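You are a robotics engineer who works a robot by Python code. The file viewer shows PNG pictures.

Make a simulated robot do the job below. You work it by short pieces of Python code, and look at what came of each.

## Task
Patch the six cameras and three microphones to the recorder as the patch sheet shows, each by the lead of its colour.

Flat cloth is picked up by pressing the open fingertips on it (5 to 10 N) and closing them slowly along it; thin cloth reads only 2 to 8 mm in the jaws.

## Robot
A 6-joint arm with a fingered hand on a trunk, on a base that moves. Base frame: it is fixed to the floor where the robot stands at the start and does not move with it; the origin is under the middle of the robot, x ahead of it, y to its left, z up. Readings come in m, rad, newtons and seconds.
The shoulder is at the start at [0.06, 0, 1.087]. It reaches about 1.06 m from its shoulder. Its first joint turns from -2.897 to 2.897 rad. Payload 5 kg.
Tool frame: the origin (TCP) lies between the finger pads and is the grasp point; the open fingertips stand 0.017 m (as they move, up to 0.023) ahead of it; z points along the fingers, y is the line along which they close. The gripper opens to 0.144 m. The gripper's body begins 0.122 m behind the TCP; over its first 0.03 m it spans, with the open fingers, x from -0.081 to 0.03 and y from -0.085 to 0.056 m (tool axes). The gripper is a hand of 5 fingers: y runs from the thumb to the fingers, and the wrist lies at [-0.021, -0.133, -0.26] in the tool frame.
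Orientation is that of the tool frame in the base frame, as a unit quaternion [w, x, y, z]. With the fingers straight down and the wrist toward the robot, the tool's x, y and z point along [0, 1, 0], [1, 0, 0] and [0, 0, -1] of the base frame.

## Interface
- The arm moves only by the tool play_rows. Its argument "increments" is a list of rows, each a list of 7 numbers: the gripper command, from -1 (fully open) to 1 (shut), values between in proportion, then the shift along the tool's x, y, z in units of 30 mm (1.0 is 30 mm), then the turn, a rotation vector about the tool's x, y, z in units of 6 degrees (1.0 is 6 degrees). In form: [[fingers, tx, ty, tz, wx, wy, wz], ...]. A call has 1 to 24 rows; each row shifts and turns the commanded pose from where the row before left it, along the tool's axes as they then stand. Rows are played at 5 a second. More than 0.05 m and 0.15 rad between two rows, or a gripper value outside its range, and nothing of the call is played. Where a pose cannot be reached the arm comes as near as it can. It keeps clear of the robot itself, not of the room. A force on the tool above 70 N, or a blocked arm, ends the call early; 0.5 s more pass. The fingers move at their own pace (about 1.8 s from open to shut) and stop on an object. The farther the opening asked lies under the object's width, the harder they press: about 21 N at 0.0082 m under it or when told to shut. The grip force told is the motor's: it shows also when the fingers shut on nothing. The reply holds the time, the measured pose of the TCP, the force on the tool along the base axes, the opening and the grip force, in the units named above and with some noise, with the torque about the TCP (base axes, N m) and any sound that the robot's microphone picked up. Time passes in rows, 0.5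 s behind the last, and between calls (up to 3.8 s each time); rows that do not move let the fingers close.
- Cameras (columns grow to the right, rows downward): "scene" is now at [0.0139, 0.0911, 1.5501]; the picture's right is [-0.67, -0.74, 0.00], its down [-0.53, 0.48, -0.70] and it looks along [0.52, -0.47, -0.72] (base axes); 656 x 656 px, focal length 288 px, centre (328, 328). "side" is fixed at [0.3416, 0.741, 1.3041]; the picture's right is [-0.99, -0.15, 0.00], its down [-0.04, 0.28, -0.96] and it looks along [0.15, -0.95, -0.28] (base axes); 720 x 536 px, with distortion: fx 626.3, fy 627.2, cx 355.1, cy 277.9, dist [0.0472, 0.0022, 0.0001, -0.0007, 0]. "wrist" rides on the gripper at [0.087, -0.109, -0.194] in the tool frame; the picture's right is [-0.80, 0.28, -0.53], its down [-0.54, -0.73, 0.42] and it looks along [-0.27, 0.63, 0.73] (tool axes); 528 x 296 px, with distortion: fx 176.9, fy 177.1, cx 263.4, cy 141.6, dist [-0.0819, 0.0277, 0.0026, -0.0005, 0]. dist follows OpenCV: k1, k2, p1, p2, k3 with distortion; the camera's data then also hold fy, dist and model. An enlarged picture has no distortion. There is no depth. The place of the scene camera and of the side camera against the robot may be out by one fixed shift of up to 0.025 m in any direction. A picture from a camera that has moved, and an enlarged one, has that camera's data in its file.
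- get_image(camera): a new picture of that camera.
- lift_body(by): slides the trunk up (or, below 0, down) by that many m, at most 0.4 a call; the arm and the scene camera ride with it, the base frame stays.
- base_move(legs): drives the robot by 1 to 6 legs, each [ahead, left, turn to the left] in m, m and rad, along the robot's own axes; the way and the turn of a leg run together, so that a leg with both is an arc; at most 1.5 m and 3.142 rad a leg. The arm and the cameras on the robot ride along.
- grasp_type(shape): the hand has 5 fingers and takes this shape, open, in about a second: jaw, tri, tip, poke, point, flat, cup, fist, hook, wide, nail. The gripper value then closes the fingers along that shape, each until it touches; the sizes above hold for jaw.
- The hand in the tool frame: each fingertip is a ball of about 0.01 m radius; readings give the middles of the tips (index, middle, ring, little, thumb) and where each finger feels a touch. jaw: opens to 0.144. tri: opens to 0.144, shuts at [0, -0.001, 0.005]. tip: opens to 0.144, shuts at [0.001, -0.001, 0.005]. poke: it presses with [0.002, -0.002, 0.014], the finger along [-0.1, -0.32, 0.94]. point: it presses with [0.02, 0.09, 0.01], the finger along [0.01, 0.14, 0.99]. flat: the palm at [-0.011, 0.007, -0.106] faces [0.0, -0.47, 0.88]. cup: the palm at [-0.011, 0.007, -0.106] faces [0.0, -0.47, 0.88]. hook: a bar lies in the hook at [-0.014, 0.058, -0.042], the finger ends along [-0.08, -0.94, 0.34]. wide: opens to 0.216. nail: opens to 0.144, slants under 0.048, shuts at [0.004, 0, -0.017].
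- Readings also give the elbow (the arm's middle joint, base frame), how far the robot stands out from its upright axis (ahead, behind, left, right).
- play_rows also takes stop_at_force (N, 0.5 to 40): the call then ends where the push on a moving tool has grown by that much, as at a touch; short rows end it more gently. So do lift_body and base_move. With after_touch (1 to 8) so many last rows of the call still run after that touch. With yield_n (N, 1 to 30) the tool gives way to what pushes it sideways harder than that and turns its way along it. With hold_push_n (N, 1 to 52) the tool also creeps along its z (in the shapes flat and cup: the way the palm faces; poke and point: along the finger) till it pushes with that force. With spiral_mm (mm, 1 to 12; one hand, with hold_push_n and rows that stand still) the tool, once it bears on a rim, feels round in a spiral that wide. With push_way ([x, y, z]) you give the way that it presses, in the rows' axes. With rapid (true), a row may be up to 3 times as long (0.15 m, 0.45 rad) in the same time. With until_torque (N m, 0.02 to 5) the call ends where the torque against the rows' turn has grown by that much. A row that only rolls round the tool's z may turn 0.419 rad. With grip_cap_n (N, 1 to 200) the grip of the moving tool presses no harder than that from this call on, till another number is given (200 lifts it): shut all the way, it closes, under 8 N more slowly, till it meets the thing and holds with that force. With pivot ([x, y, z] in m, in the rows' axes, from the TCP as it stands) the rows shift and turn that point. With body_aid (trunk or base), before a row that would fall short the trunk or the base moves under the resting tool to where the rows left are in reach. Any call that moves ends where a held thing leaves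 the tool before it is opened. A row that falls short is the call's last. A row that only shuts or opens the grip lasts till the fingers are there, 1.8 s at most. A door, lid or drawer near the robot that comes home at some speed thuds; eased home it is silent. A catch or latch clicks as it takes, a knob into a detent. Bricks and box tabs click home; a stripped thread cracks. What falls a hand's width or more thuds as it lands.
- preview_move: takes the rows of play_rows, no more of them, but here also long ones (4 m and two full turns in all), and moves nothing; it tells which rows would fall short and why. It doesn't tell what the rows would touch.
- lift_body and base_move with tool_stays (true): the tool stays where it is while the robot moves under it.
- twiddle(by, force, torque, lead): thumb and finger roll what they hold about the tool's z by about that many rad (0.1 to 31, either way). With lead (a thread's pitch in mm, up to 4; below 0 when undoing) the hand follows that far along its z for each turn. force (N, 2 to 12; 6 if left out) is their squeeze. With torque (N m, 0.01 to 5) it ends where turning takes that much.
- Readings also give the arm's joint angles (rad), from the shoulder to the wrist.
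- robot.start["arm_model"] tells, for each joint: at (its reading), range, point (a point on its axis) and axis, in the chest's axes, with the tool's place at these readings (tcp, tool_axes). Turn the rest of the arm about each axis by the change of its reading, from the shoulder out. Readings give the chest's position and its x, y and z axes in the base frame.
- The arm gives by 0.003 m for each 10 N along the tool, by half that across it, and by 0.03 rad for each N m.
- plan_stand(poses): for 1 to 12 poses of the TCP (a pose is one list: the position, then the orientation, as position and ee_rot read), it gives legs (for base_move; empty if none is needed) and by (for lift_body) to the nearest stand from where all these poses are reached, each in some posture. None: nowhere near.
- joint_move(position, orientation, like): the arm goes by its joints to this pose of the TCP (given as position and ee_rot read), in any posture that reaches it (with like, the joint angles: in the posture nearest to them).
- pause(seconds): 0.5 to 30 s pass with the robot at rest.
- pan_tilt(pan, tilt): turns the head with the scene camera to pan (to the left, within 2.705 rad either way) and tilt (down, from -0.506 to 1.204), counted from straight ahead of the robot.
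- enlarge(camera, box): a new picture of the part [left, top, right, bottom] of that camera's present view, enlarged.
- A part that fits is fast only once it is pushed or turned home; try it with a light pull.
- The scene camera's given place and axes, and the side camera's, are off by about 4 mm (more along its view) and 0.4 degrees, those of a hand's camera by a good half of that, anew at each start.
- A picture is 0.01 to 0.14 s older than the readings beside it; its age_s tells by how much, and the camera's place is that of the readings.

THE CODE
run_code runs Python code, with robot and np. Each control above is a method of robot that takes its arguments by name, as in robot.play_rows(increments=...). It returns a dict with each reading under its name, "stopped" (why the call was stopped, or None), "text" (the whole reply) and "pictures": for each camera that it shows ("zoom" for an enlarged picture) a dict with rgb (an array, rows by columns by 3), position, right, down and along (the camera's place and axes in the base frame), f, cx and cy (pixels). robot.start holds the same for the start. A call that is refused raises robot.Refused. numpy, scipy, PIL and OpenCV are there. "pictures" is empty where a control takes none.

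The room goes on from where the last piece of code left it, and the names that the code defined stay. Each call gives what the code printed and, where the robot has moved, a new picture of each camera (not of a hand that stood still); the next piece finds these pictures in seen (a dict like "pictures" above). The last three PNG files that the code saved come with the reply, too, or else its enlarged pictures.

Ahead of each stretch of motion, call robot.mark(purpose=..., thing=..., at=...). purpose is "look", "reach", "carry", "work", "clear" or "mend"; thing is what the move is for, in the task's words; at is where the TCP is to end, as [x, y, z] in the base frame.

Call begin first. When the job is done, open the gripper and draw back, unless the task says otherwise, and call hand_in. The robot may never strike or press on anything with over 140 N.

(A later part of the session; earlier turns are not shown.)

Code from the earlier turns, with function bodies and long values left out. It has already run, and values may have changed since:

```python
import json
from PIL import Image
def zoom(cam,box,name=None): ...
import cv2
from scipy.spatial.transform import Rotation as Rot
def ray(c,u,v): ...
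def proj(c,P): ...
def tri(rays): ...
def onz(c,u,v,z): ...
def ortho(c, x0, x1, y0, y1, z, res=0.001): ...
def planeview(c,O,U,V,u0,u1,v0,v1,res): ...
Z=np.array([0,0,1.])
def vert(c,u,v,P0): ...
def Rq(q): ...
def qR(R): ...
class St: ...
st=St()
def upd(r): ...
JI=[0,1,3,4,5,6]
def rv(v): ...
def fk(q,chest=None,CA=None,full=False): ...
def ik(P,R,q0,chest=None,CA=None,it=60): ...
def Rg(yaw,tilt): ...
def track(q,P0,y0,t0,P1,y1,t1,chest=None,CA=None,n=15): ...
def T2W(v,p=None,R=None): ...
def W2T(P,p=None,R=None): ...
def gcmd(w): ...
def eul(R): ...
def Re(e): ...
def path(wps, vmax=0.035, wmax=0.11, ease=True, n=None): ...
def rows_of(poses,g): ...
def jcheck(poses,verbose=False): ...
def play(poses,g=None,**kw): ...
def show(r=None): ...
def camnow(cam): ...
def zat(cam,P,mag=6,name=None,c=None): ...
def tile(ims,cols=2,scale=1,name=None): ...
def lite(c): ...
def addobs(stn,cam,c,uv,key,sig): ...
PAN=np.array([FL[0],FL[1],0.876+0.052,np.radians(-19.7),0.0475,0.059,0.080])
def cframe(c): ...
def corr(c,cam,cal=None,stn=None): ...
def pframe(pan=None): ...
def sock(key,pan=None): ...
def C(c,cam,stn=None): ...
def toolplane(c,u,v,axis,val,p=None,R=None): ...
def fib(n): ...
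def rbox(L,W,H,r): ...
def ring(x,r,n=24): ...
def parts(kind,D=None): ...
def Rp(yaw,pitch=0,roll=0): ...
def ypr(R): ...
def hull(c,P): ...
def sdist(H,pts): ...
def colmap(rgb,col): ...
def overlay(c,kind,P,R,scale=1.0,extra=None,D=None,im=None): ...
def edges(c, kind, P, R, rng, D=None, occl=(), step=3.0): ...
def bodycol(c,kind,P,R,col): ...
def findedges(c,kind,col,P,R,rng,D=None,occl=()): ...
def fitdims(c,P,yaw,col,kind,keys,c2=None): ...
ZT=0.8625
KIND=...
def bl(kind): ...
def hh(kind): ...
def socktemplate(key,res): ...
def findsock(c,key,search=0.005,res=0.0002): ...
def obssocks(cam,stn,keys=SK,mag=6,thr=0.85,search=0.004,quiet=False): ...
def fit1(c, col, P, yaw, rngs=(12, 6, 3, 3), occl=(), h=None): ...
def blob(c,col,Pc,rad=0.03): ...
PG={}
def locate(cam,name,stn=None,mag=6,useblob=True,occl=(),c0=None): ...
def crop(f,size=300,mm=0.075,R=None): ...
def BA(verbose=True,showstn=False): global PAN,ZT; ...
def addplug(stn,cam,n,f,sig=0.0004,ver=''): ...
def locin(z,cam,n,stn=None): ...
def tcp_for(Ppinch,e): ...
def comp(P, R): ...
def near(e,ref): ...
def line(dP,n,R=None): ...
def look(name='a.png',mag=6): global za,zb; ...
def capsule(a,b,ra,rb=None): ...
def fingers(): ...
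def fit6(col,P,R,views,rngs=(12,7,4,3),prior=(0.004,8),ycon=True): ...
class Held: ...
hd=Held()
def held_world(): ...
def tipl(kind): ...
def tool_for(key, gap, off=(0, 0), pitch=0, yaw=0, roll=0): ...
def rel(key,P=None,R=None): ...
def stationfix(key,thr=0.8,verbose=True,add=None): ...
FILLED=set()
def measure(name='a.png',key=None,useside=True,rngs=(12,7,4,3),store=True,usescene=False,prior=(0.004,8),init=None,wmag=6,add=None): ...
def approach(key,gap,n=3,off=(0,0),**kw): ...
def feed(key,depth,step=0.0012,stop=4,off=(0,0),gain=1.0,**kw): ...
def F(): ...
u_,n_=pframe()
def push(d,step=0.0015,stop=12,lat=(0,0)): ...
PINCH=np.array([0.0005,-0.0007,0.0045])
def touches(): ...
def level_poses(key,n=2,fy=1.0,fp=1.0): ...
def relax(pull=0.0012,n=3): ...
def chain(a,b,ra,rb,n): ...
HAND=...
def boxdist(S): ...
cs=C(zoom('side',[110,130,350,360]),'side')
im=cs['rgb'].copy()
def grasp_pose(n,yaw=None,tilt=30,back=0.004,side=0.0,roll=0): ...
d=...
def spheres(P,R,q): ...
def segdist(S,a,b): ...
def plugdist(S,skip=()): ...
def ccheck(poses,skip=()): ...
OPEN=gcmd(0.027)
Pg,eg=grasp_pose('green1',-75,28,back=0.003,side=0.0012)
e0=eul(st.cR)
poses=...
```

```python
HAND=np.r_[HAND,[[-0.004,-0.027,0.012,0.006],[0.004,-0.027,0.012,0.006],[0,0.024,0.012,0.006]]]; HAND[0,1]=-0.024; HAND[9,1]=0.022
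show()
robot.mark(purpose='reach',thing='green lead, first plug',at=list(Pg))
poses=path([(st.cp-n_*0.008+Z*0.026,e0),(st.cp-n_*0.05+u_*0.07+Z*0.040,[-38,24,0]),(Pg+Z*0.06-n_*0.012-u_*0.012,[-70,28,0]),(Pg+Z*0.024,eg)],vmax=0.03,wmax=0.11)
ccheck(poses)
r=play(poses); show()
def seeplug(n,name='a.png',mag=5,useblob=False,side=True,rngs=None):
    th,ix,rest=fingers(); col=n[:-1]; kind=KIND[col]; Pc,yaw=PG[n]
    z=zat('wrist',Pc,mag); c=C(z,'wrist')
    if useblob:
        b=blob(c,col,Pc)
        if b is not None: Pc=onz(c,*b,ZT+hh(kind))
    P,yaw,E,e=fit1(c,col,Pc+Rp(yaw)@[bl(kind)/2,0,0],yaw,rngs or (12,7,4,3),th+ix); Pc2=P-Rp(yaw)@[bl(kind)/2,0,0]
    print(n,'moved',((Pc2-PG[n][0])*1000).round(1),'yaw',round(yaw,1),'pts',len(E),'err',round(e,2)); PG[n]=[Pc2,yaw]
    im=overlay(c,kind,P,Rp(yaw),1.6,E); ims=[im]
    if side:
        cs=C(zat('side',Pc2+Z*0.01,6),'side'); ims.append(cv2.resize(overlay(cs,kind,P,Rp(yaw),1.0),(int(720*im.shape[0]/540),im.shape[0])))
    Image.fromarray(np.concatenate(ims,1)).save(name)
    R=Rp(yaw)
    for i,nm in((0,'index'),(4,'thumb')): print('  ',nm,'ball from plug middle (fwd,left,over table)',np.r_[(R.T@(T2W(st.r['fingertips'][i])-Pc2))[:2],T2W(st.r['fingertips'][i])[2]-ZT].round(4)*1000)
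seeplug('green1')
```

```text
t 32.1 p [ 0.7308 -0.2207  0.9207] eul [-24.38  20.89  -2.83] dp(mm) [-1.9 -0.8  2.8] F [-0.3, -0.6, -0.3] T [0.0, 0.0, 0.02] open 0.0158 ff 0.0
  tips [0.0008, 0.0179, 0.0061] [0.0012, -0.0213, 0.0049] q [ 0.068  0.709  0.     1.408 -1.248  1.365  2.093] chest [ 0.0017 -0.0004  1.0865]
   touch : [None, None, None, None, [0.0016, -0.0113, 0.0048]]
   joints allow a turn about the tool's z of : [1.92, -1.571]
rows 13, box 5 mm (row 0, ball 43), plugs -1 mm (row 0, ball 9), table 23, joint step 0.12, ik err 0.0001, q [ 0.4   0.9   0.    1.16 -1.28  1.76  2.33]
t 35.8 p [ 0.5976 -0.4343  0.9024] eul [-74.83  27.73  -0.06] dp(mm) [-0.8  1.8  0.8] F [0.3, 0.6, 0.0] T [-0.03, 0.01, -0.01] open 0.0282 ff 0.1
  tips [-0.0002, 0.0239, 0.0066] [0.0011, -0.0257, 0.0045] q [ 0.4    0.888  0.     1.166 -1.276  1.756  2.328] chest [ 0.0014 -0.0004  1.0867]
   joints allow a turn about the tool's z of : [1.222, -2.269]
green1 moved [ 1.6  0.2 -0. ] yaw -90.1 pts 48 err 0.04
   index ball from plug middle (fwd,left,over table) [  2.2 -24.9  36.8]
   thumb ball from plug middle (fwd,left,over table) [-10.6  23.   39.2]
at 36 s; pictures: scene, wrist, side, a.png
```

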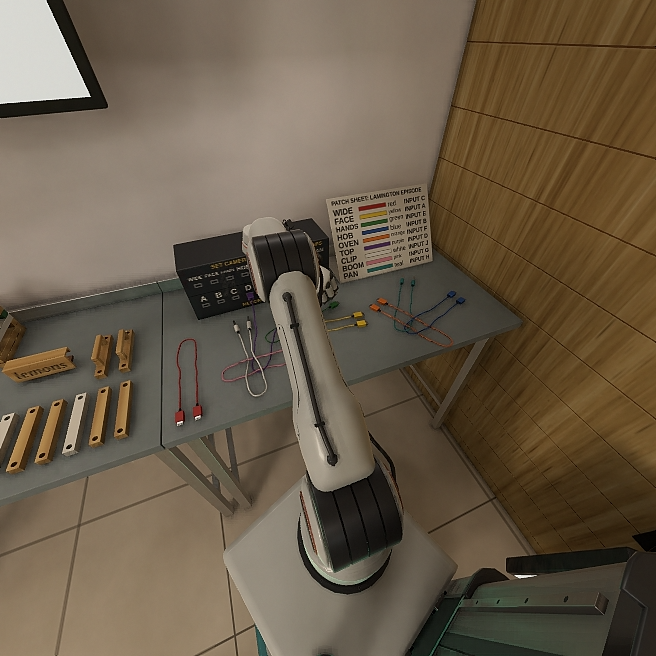

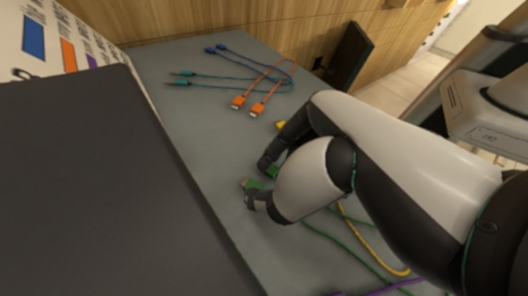

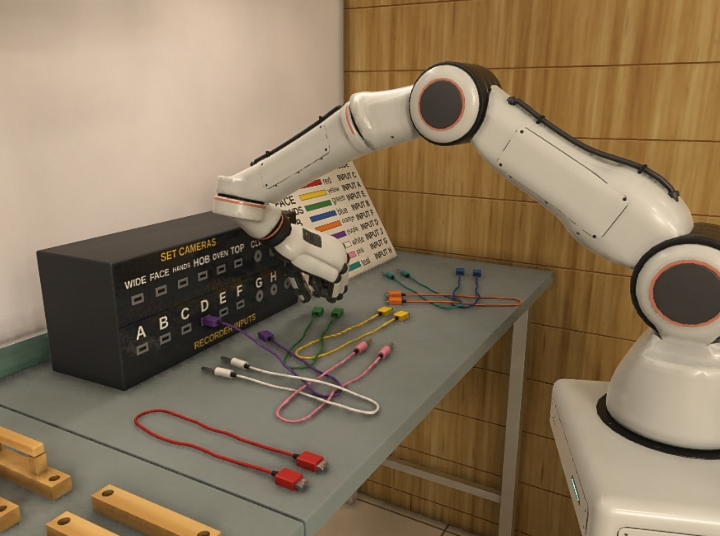

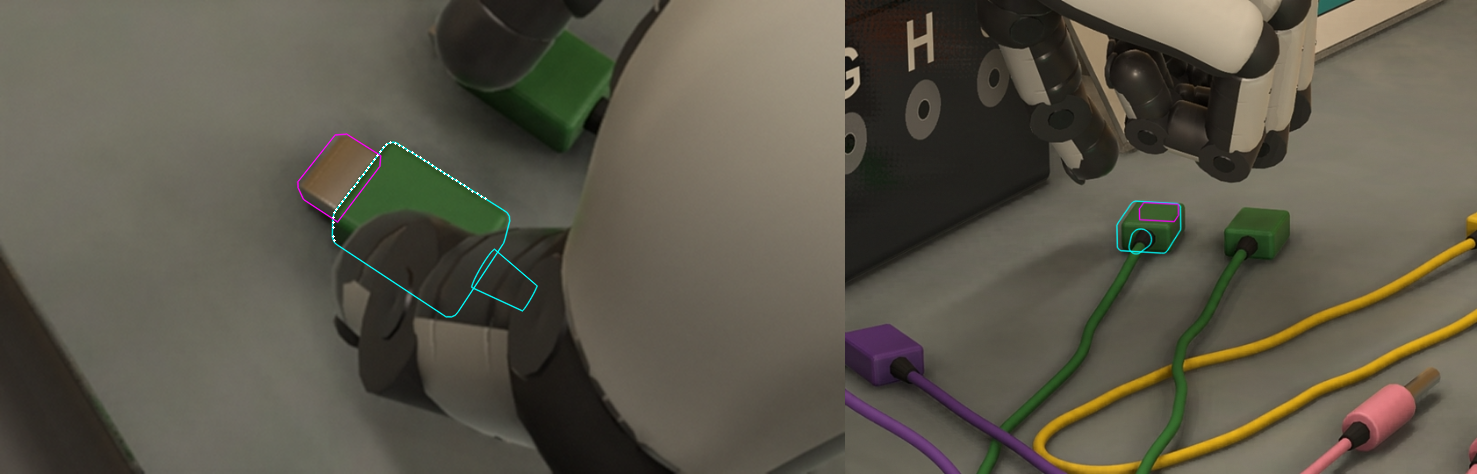

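```python
def descend(n,fwd=-0.003,left=None,ixleft=None,yaw=None,stop=2.5,dry=False):
    Pc,y=PG[n]; R=Rp(y); bi=R.T@(T2W(st.r['fingertips'][0])-Pc); bt=R.T@(T2W(st.r['fingertips'][4])-Pc)
    dl=(ixleft-bi[1]) if ixleft is not None else (left-(bi[1]+bt[1])/2)
    d=R@[fwd-(bi[0]+bt[0])/2,dl,0]
    h=T2W(PINCH)[2]-ZT-0.0142
    Rc=st.cR if yaw is None else rv([0,0,np.radians(yaw-eul(st.R)[0])])@st.cR
    poses=[]; w=Rot.from_matrix(Rc@st.cR.T).as_rotvec(); m=max(2,int(np.ceil((h-0.003)/0.005)))
    for i in range(m):
        sl=min(1,(i+1)/2); poses.append((st.cp+d*sl-Z*(h-0.003)*(i+1)/m,rv(w*sl)@st.cR))
    poses+=[(poses[-1][0]-Z*0.0012*(i+1),Rc) for i in range(6)]
    print('shift',(d*1000).round(1),'drop',round(h*1000,1)); ccheck([(p-(st.cp-st.p),R_) for p,R_ in poses[:m+3]])
    if dry: return
    r=play(poses,stop_at_force=stop); show(); return r
descend('green1',ixleft=-0.0213)
seeplug('green1')
```

```text
shift [ 3.6 -1.2  0. ] drop 24.8
rows 8, box 10 mm (row 7, ball 62), plugs 123 mm (row 7, ball 33), table -1, joint step 0.01, ik err 0.0001, q [ 0.39  0.94  0.    1.15 -1.27  1.73  2.37]
STOPPED: stopped in row 10: the force on the tool changed by as much as was asked; the commanded pose now lies on the row's line, as far along as the tool got
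t 38.3 p [ 0.6031 -0.4375  0.8775] eul [-74.85  27.82   0.02] dp(mm) [0. 0. 0.] F [0.0, -0.1, 2.9] T [-0.01, -0.04, 0.0] open 0.0252 ff 0.1
  tips [-0.0002, 0.0239, 0.0066] [0.0015, -0.0245, 0.0048] q [ 0.4    0.937  0.     1.14  -1.265  1.731  2.354] chest [ 0.0014 -0.0003  1.0867]
   touch : [None, None, None, None, [-0.0082, -0.0267, 0.0167]]
   joints allow a turn about the tool's z of : [1.222, -2.269]
   stopped in row 10 : the force on the tool changed by as much as was asked; the commanded pose now lies on the row's line, as far along as the tool got
green1 moved [-1.4  1.2  0. ] yaw -90.5 pts 59 err 0.17
   index ball from plug middle (fwd,left,over table) [  6.8 -17.9  11.9]
   thumb ball from plug middle (fwd,left,over table) [-5.6 28.9 14.3]
at 38 s; pictures: scene, wrist, side, a.png
```

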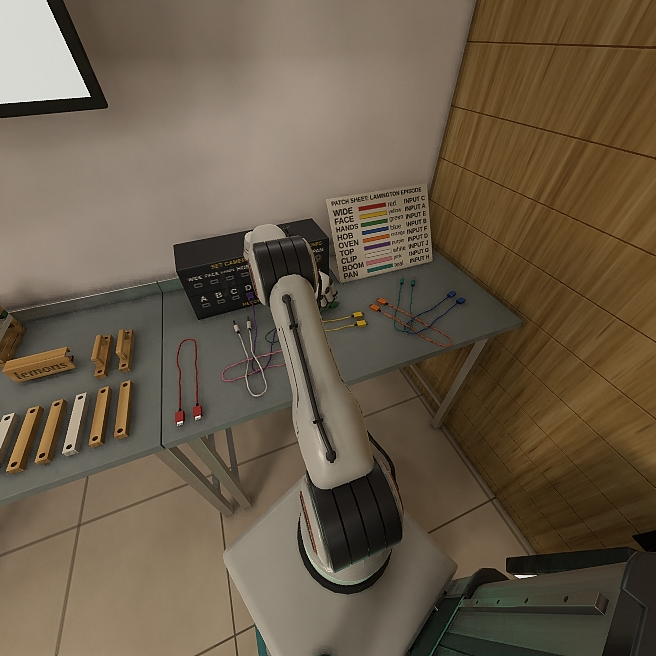

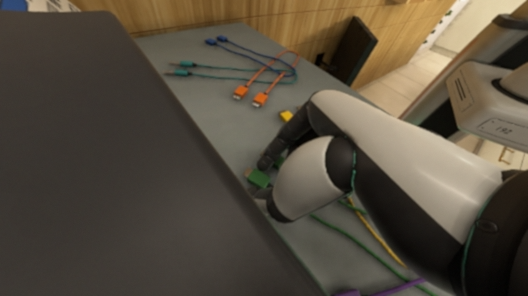

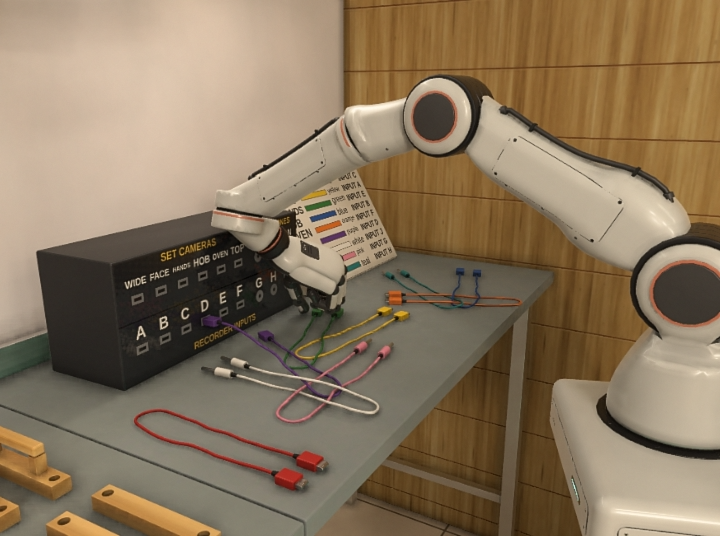

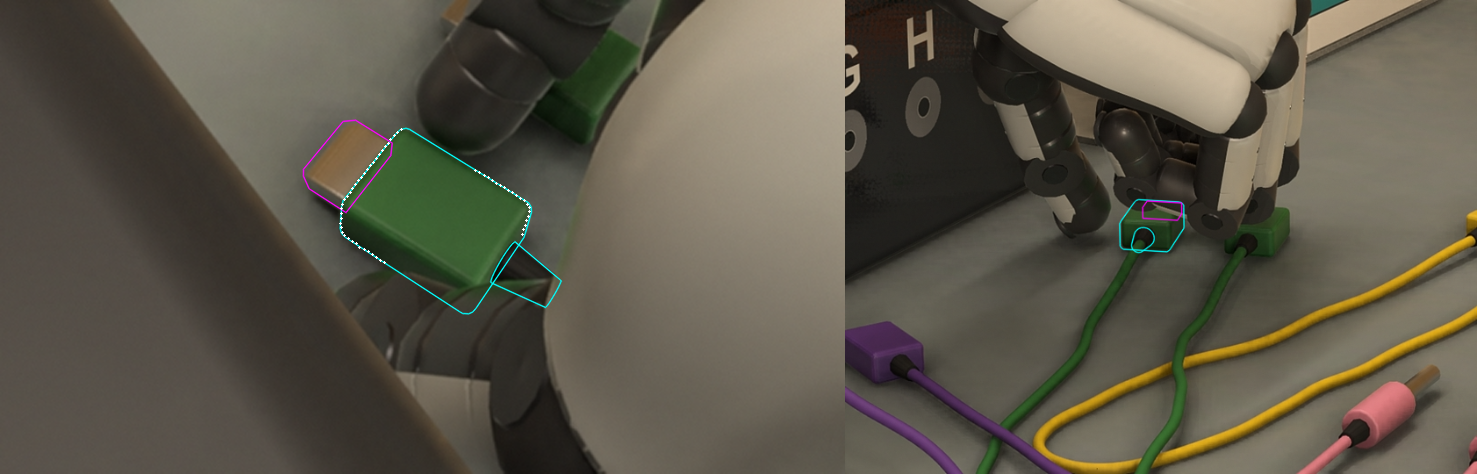

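```python
import re
def pv(rows):
    t=robot.preview_move(increments=rows)['text']; m=re.search(r'\(base frame\): (\[\[.*\]\])',t)
    return None if m is None else np.array(json.loads(m.group(1)))
def cmdpos(nd=6):
    T=np.array(st.r['fingertips']); est=[]; rs=np.random.RandomState(1)
    for i in range(nd):
        d=rs.uniform(-0.001,0.001,3); X=pv([[st.g]+list(d/0.03)+[0,0,0]])
        if X is None: return None
        est.append(X-st.cR@d)
    X=np.mean(est,0); return X,(X-T@st.cR.T)
X,E_=cmdpos(); print((E_-st.p)*1000)
print(robot.preview_move(increments=[[st.g,0,0,0,0,0,15],[st.g,0,0,0,0,0,15]])['text'])
```

```text
[[-2.3786 -0.1699  1.3437]
 [-2.5347  0.0711  0.8148]
 [-1.9207 -0.7123  1.1642]
 [-1.5145  0.2572  0.5575]
 [-2.9351 -0.1819  0.2797]]
would fall short: row 1, 2 (row 1: joint 6 at its end (1 is at the shoulder); short by 0.002 m and 0.297 rad; another posture of the arm reaches the last pose; with body_aid the robot looks for a place from which the rows are in reach)
fingertips at the last pose, as now bent (base frame): [[0.625, -0.434, 0.873], [0.591, -0.419, 0.943], [0.59, -0.435, 0.963], [0.592, -0.445, 0.98], [0.578, -0.445, 0.873]]
at 38 s; pictures: scene, wrist, side
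```

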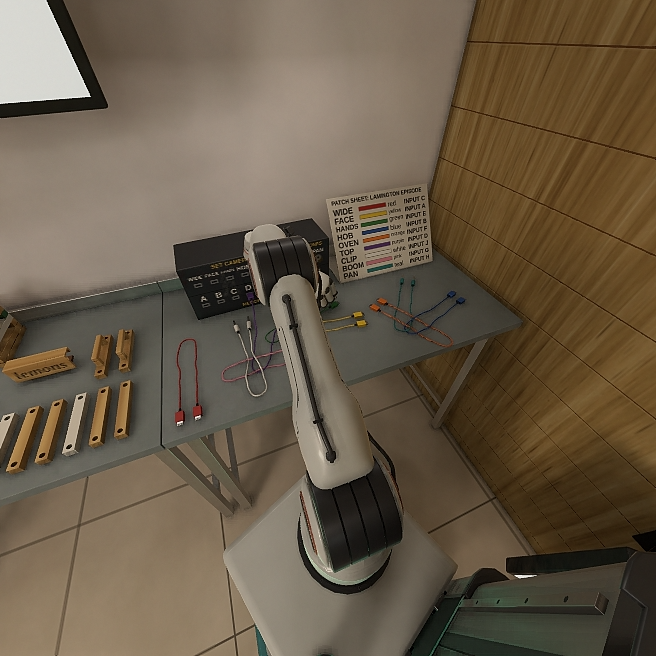

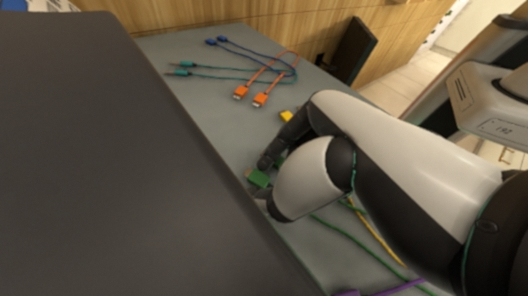

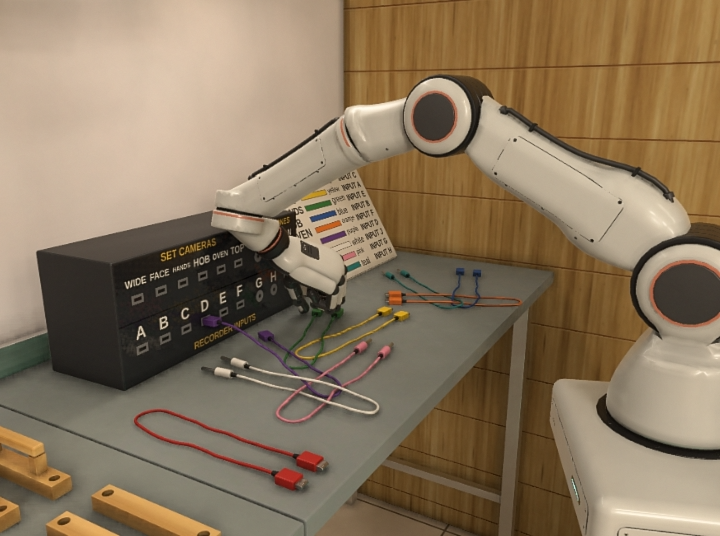

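```python
def sync():
    o=cmdpos(5)
    if o is not None: st.cp=o[1].mean(0)
def play(poses,g=None,**kw):
    g=st.g if g is None else g
    gs=list(g) if hasattr(g,'__len__') else [g]*len(poses)
    i=0
    while i<len(poses):
        ch=poses[i:i+24]; rows=rows_of(ch,gs[i:i+24]); R_before=st.cR
        r=upd(robot.play_rows(increments=rows,**kw)); st.g=gs[i:i+24][-1]
        st.cp,st.cR=ch[-1][0].copy(),ch[-1][1].copy()
        if 'heard' in r: print('HEARD',r['heard'])
        if r['stopped']:
            print('STOPPED:',r['stopped'][:110]); m=re.search(r'row (\d+)',r['stopped'])
            if m and 'after_touch' not in kw:
                k=min(int(m.group(1)),len(ch))-1; st.g=gs[i+k]; cand=[R_before]+[c[1] for c in ch[:k+1]]
                st.cR=min(cand[-3:],key=lambda Q:Rot.from_matrix(Q.T@st.R).magnitude())
                if Rot.from_matrix(st.cR.T@st.R).magnitude()>0.02: st.cR=st.R.copy()
            st.cp=st.p.copy(); sync(); break
        if any(k in kw for k in('hold_push_n','yield_n')): sync()
        i+=24
    return r
def show(r=None):
    r=st.r if r is None else r; u,n=pframe(); dp=(st.p-st.cp)*1000; f=np.array(r.get('mean force',r['ft_force']))
    print('t',r['t'],'p',st.p,'eul',eul(st.R).round(1),'| off cmd (in,right,up) %.1f %.1f %.1f'%(dp@n,dp@u,dp[2]),'| F back %.1f right %.1f up %.1f'%(-f@n,f@u,f[2]),'| open',r['opening'],'grip',r['finger_force'])
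    print('  tips',r['fingertips'][0],r['fingertips'][4],'touch',r.get('touch'),'q',st.q[JI])
sync()
def grip(n,fwd=-0.003,left=0.0,gain=0.8,cap=11,dz=-0.0006):
    Pc,y=PG[n]; R=Rp(y); bi=R.T@(T2W(st.r['fingertips'][0])-Pc); bt=R.T@(T2W(st.r['fingertips'][4])-Pc)
    d=gain*R@[fwd-(bi[0]+bt[0])/2,left-(bi[1]+bt[1])/2+0.001,0]+Z*dz
    print('shift',(d*1000).round(1))
    poses=line(d,1); poses+=[poses[-1]]*2
    r=play(poses,[st.g,1,1],grip_cap_n=cap); show()
    hd.col=n[:-1]; P=Pc+R@[bl(KIND[hd.col])/2,0,0]; hd.p=W2T(P); hd.R=st.R.T@R
grip('green1')
P,R=measure(); touches(); print(ypr(R),P)
```

```text
shift [-3.6  2.9 -0.6]
t 40.0 p [ 0.5979 -0.4355  0.8778] eul [-74.8  27.7  -0.1] | off cmd (in,right,up) 0.8 0.5 0.1 | F back -0.4 right -0.3 up 2.2 | open 0.0148 grip 7.9
  tips [0.0012, 0.0193, 0.0061] [0.0003, -0.0184, 0.0034] touch [[-0.0001, 0.0113, 0.0086], None, None, None, [-0.0028, -0.0117, 0.0092]] q [ 0.398  0.923  1.166 -1.262  1.721  2.368]
plug in tool [11.9  4.4 19.7] ypr in grip [-8.7  2.1 -0.1] pts [63, 24] err mm 0.03
 finger 0 in plug frame: touch [-14.6  -9.3   4.2] ball [-13.4 -17.2   6.9]
 finger 4 in plug frame: touch [-20.1  13.2   2.6] ball [-21.1  19.7   9.2]
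[-83.5619  -0.1045  -0.5451] [ 0.5988 -0.4556  0.8659]
at 40 s; pictures: scene, wrist, side, a.png
```

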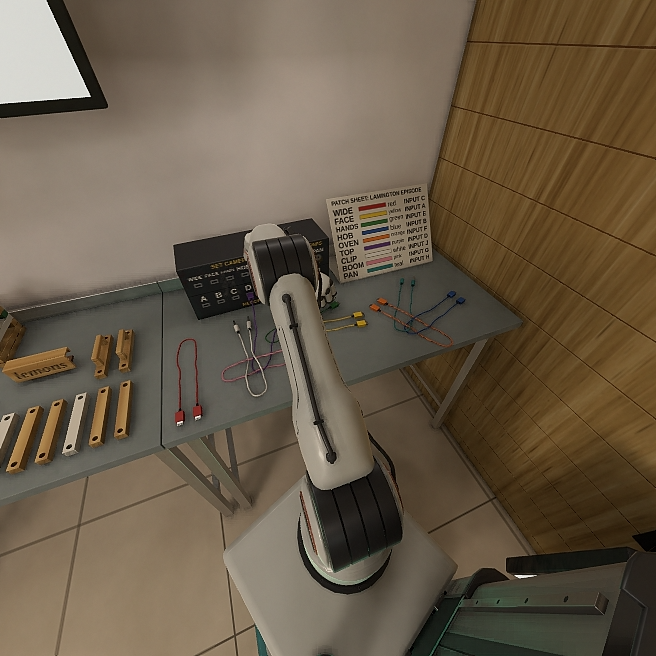

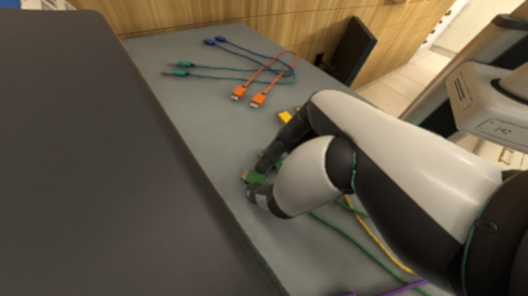

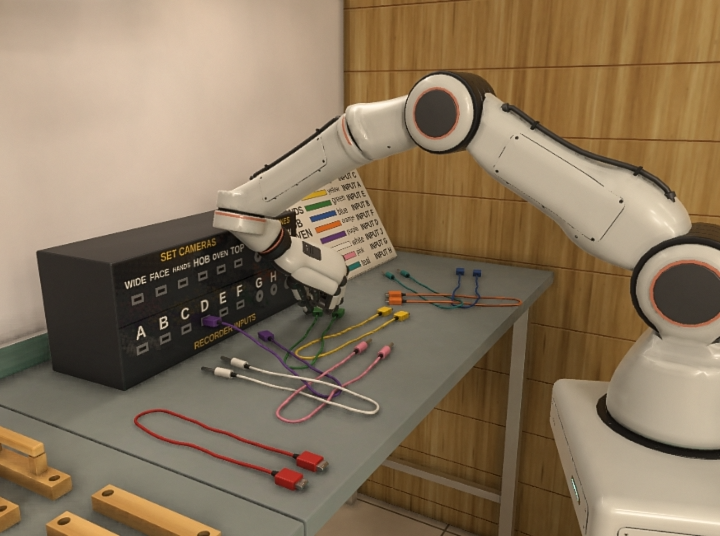

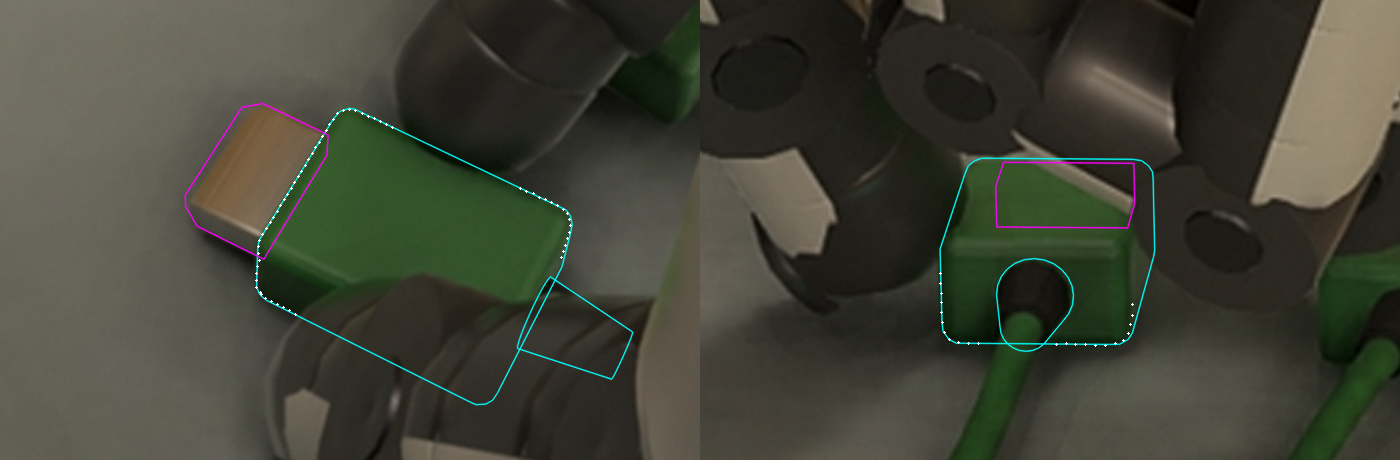

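```python
def carry(key,via=(),gap=0.008,lift=0.022,vmax=0.025,wmax=0.10,dry=False,lead=0.02):
    Pt,Rt=tool_for(key,gap); u,n=pframe(); e0=eul(st.cR); et=eul(Rt)
    slow=line(Z*0.012,2)
    keep=(st.cp.copy(),st.cR.copy()); st.cp=slow[-1][0]
    wps=[(st.cp+Z*lift,e0)]+[(np.array(p),e) for p,e in via]+[(Pt-n*lead,et),(Pt,et)]
    poses=slow+path(wps,vmax,wmax); st.cp,st.cR=keep
    ccheck(poses)
    if dry: return poses
    r=play(poses); show(); return r
def TP(u,d,h): 
    uu,nn=pframe(); return np.r_[PAN[:2],ZT]+uu*(u-0.04)-nn*d+Z*h
def UD(P): 
    uu,nn=pframe(); X=np.array(P)-np.r_[PAN[:2],ZT]; return np.array([X@uu+0.04,-X@nn,X[2]])
robot.mark(purpose='carry',thing='green lead to input E',at=list(tool_for('L5',-0.010)[0]))
carry('L5',via=[(TP(0.33,0.11,0.07),[-40,28,0])])
P,R=measure(key='L5'); touches()
```

```text
rows 18, box 18 mm (row 0, ball 62), plugs 4 mm (row 17, ball 43), table 6, joint step 0.13, ik err 0.0001, q [ 0.2   0.47  0.    1.8  -1.33  0.83  2.33]
STOPPED: stopped in row 16: the held thing left the tool; the commanded pose is now the measured one
t 43.7 p [ 0.6452 -0.2665  0.9263] eul [-15.6  27.5   0. ] | off cmd (in,right,up) -0.4 -0.7 -0.5 | F back 0.0 right -0.3 up -0.6 | open 0.003 grip 0.1
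  tips [0.0015, 0.0119, 0.0069] [-0.0007, -0.0117, 0.0033] touch None q [ 0.204  0.387  1.934 -1.365  0.892  2.407]
station fix [ 1.  -0.7  0.2  0.8 -1.  -0.2] ['L3', 'L5', 'L6', 'L7', 'U3', 'U4', 'U5', 'U6', 'U7'] res mm 0.1
plug in tool [11.9  4.4 19.7] ypr in grip [-8.7  2.1 -0.1] pts [0, 0] err mm 0.0
tip vs L5: right 25.1 up -0.5 gap 57.5 mm | yaw -5.3 pitch -0.4 roll -0.5
 finger 0 in plug frame: touch None ball [-13.8  -9.8   6.4]
 finger 4 in plug frame: touch None ball [-21.   13.    8.8]
at 44 s; pictures: scene, wrist, side, a.png
```

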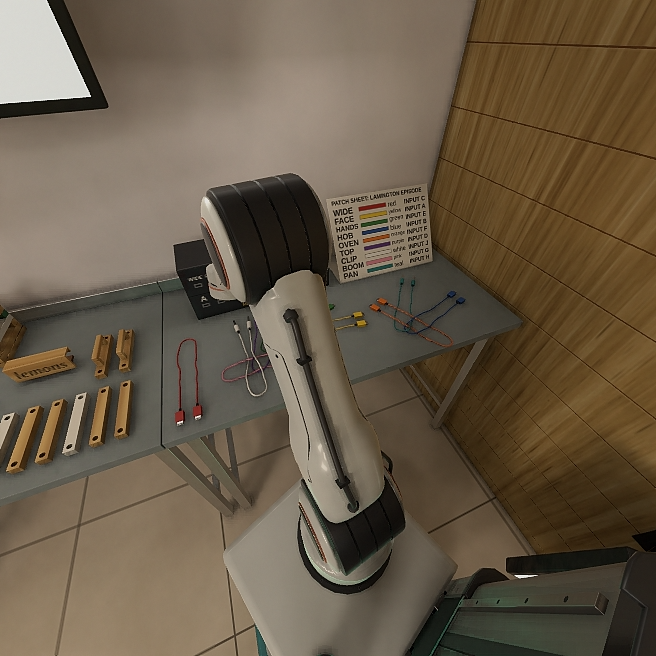

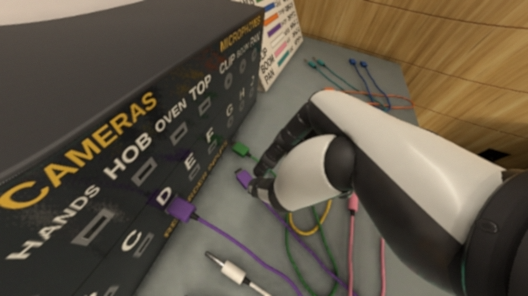

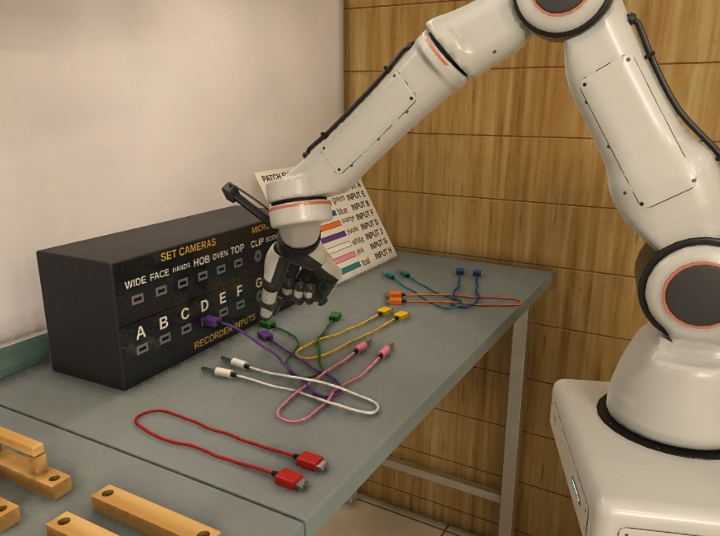

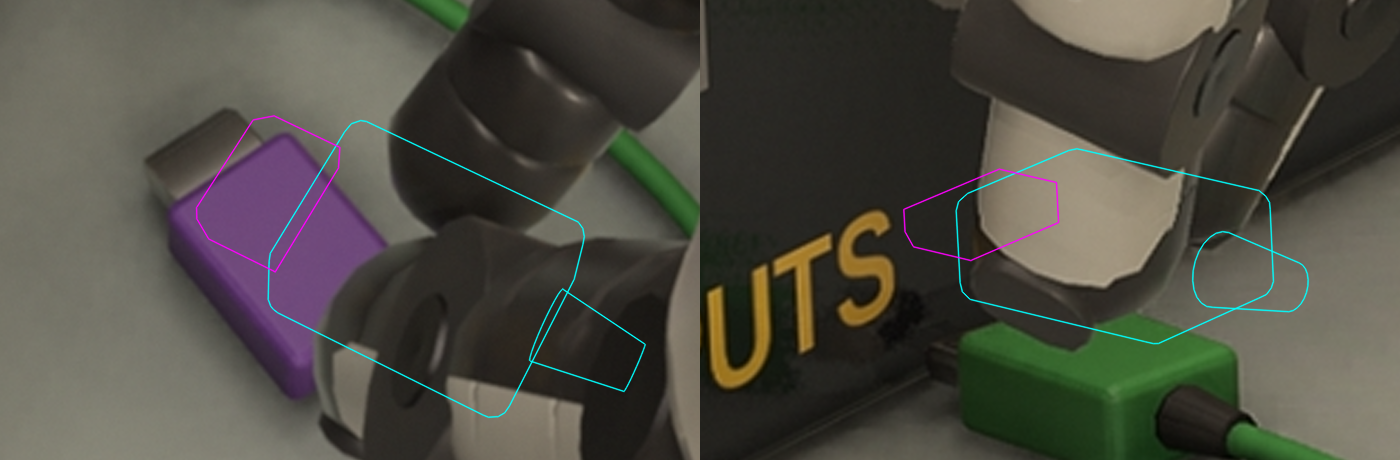

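```python
c=C(camnow('wrist'),'wrist'); Pc=onz(c,241,149,ZT+0.006); print(UD(Pc))
PG['green1']=[Pc,-35]
seeplug('green1',useblob=True,rngs=(10,7,4,3)); print(UD(PG['green1'][0]))
seeplug('purple2','b.png',useblob=True,rngs=(10,7,4,3)); print(UD(PG['purple2'][0]))
zoom('side',[190,280,430,440],'c.png')
for tilt in (10,15,20,25,30):
    P,e=grasp_pose('green1',None,tilt); q,er=ik(P,Re(e),st.q); S=spheres(P,Re(e),q); d=boxdist(S); print(tilt,round(d.min()*1000),int(d.argmin()),round(plugdist(S).min()*1000))
```

```text
[0.3269 0.0282 0.006 ]
green1 moved [0.5 1.5 0. ] yaw -32.8 pts 75 err 0.35
   index ball from plug middle (fwd,left,over table) [-66.8  46.   61.2]
   thumb ball from plug middle (fwd,left,over table) [-77.2  67.5  63.4]
[0.3253 0.0283 0.006 ]
purple2 moved [ 14.7 -18.4  -0. ] yaw -47.9 pts 65 err 0.26
   index ball from plug middle (fwd,left,over table) [-22.   -3.3  61.2]
   thumb ball from plug middle (fwd,left,over table) [-37.6  14.8  63.4]
[0.2723 0.0613 0.006 ]
10 5 37 76
15 12 38 75
20 14 43 74
25 14 43 73
30 13 43 73
at 44 s; pictures: a.png, b.png, c.png
```

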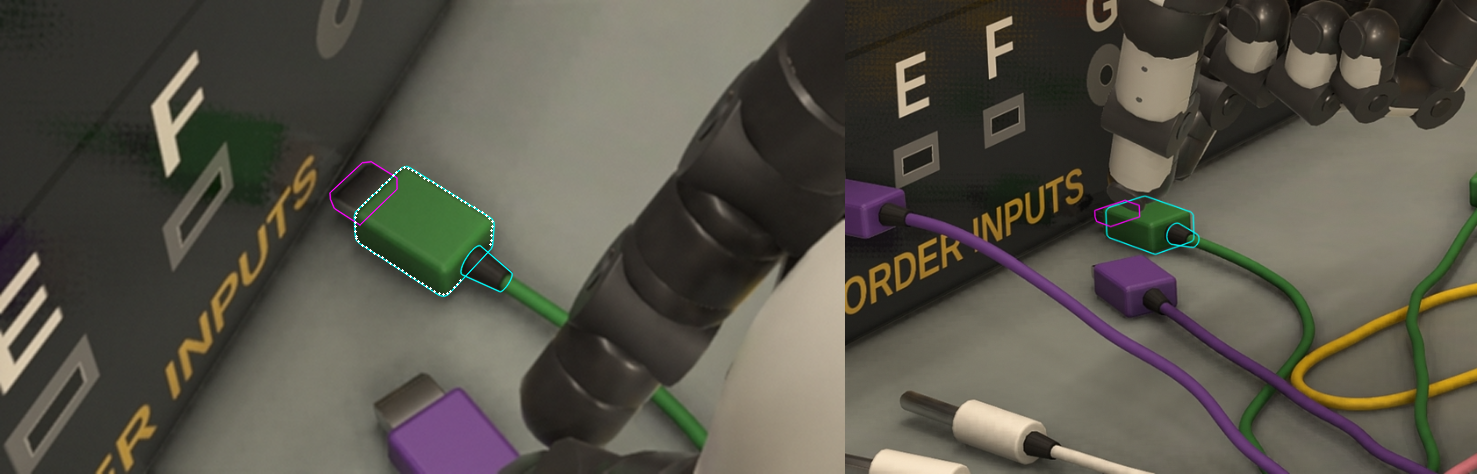

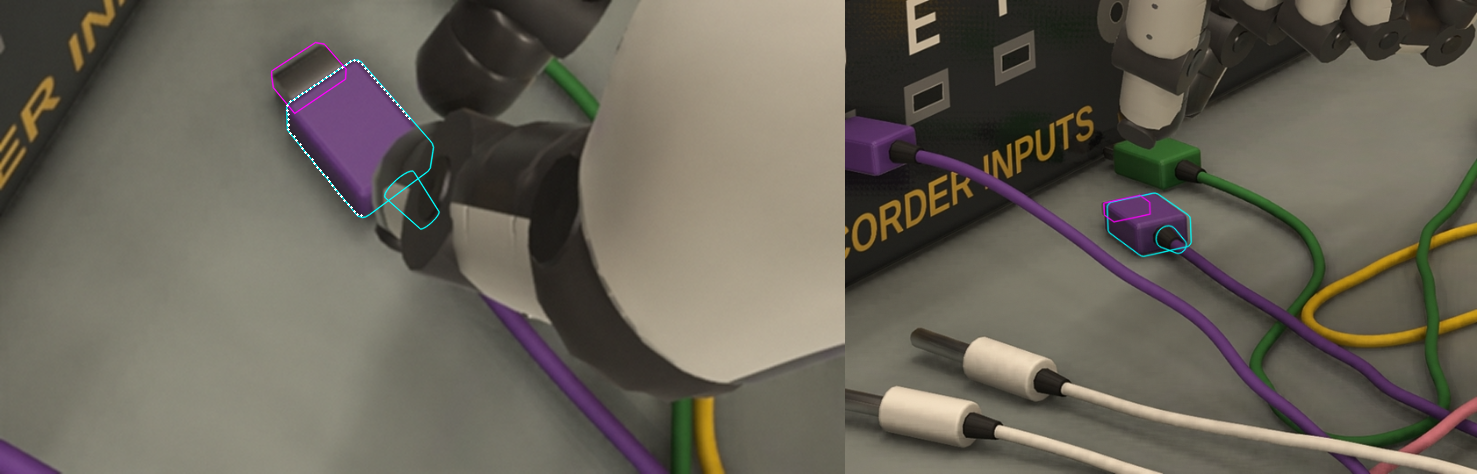

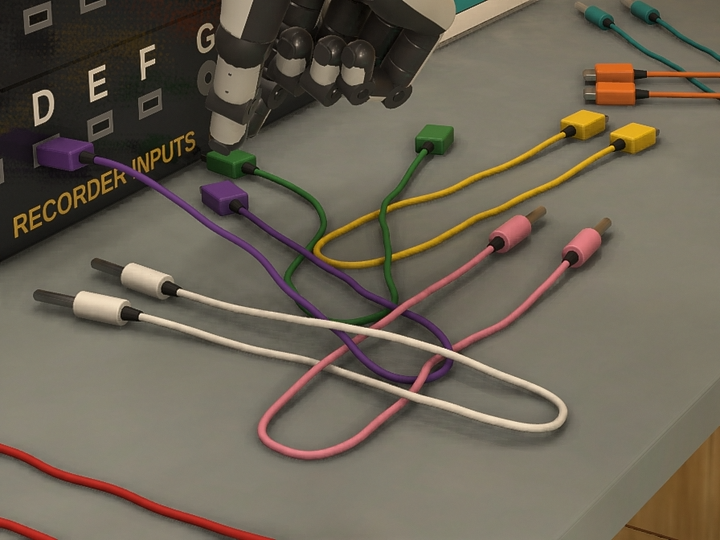

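```python
TILT=20
Pg,eg=grasp_pose('green1',None,TILT,back=0.003)
robot.mark(purpose='mend',thing='pick up the slipped green plug',at=list(Pg))
poses=path([(Pg+Z*0.04-n_*0.012,eg),(Pg+Z*0.008,eg)],vmax=0.02,wmax=0.08); ccheck(poses)
r=play(poses,gcmd(0.030)); show()
seeplug('green1')
```

```text
rows 9, box 13 mm (row 8, ball 43), plugs 52 mm (row 0, ball 43), table 8, joint step 0.10, ik err 0.0000, q [ 0.29  0.72  0.    1.47 -1.2   1.21  2.13]
t 46.0 p [ 0.673  -0.352   0.8853] eul [-33.1  20.    0.1] | off cmd (in,right,up) 0.1 0.0 -0.6 | F back 0.1 right -0.2 up 0.6 | open 0.0301 grip 0.2
  tips [0.0009, 0.0242, 0.0045] [0.0, -0.0258, 0.0037] touch None q [ 0.297  0.714  1.473 -1.201  1.21   2.133]
green1 moved [ 1.9 -1.2  0. ] yaw -33.0 pts 24 err 0.07
   index ball from plug middle (fwd,left,over table) [ -4.8 -25.   21.7]
   thumb ball from plug middle (fwd,left,over table) [-5.8 25.  22.2]
at 46 s; pictures: scene, wrist, side, a.png
```

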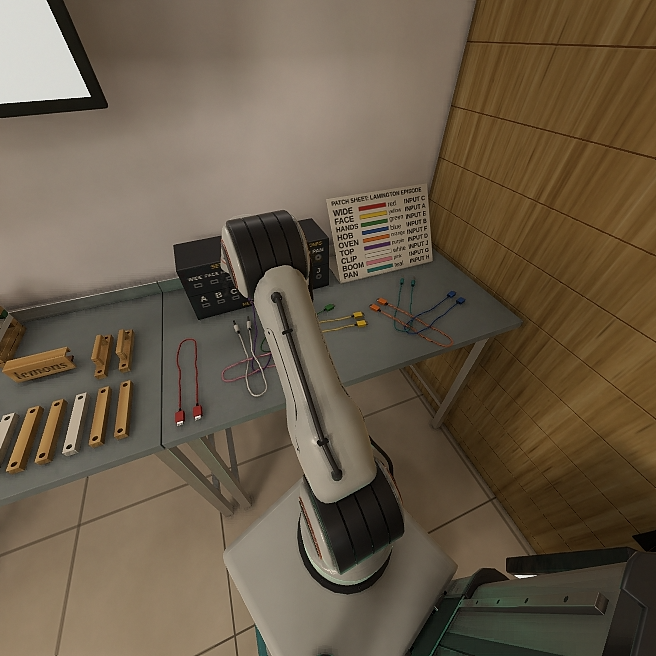

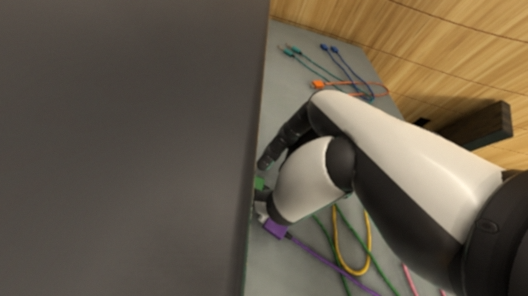

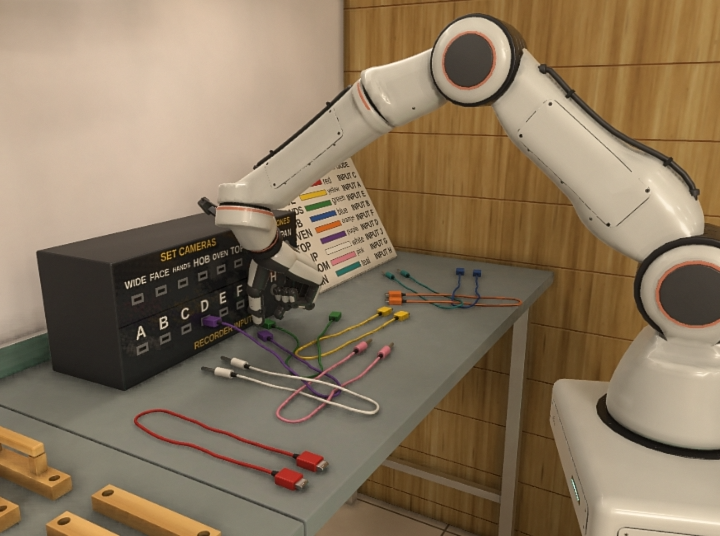

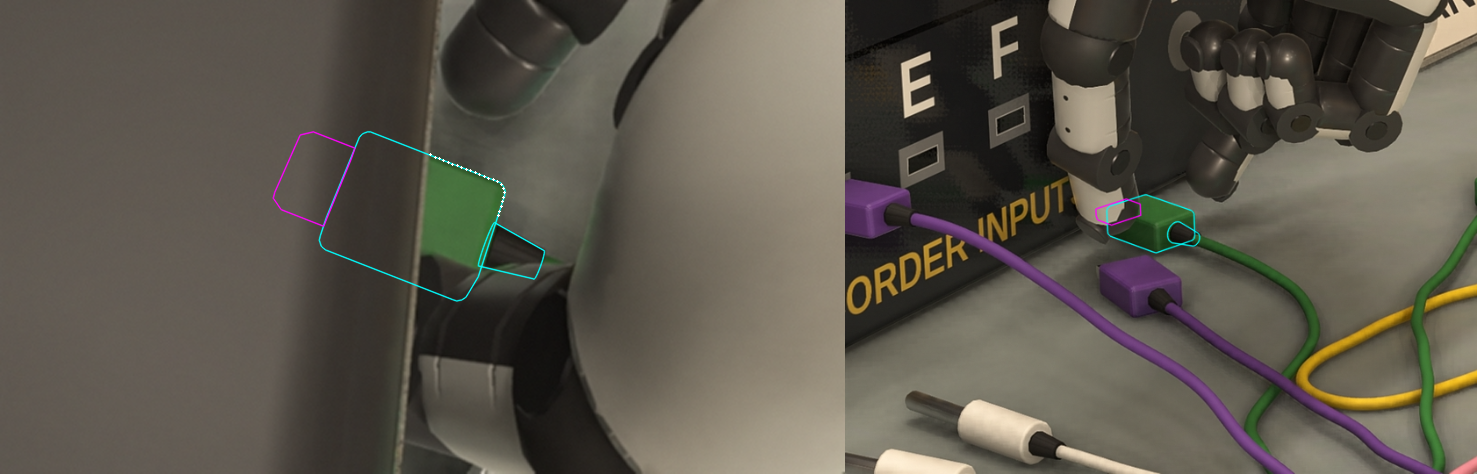

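```python
def pressgrip(n,fwd=-0.004,left=0.0,press=0.0035,cap=9,gain=0.8):
    Pc,y=PG[n]; R=Rp(y); bi=R.T@(T2W(st.r['fingertips'][0])-Pc); bt=R.T@(T2W(st.r['fingertips'][4])-Pc)
    d=gain*R@[fwd-(bi[0]+bt[0])/2,left-(bi[1]+bt[1])/2,0]
    th=np.radians(eul(st.R)[1]); h0=0.0135*np.cos(th)+0.008*abs(np.sin(th))
    h=(0.5*(st.cp+st.p)+st.cR@[0,0,0.004])[2]-ZT-h0
    print('shift',(d*1000).round(1),'drop',round(h*1000,1))
    m=max(1,int(np.ceil(h/0.004))); poses=[(st.cp+d*min(1,(i+1)/max(1,m-1))-Z*h*(i+1)/m,st.cR) for i in range(m)]
    poses+=[(poses[-1][0]-Z*press*(i+1)/2,st.cR) for i in range(2)]
    r=play(poses,stop_at_force=16); show()
    if r['stopped']: return
    r=play([(st.cp,st.cR)]*2,1,grip_cap_n=cap); show()
    hd.col=n[:-1]; P=Pc+R@[bl(KIND[hd.col])/2,0,0]; hd.p=W2T(P); hd.R=st.R.T@R
pressgrip('green1')
P,R=measure(); touches(); print(ypr(R),P)
```

```text
shift [ 0.9 -0.6  0. ] drop 6.8
t 47.1 p [ 0.6748 -0.3519  0.8781] eul [-32.9  20.4   0.2] | off cmd (in,right,up) 0.8 -0.9 2.4 | F back 0.9 right -0.0 up 5.8 | open 0.0304 grip 0.0
  tips [0.0009, 0.0242, 0.0045] [0.0, -0.0258, 0.0037] touch [None, None, None, None, [-0.008, -0.0276, 0.0158]] q [ 0.297  0.726  1.473 -1.201  1.194  2.149]
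t 49.0 p [ 0.6743 -0.3519  0.8782] eul [-32.9  20.4   0.4] | off cmd (in,right,up) 0.3 -0.8 2.5 | F back 0.1 right -1.8 up 5.7 | open 0.0177 grip 8.8
  tips [0.0023, 0.0169, 0.0051] [0.0009, -0.0196, 0.0043] touch [[0.0012, 0.0081, 0.0055], None, None, None, [-0.0025, -0.0159, 0.0101]] q [ 0.297  0.728  1.471 -1.201  1.192  2.15 ]
plug in tool [14.  -1.8 17.6] ypr in grip [ 2.7  0.3 -0.4] pts [15, 39] err mm 0.05
 finger 0 in plug frame: touch [-16.6  -9.2   7. ] ball [-16.1 -18.    7.7]
 finger 4 in plug frame: touch [-17.4  14.9   1.6] ball [-16.   18.5   8.3]
[-30.0692   0.7362  -0.0733] [ 0.6915 -0.3608  0.8666]
at 49 s; pictures: scene, wrist, side, a.png
```

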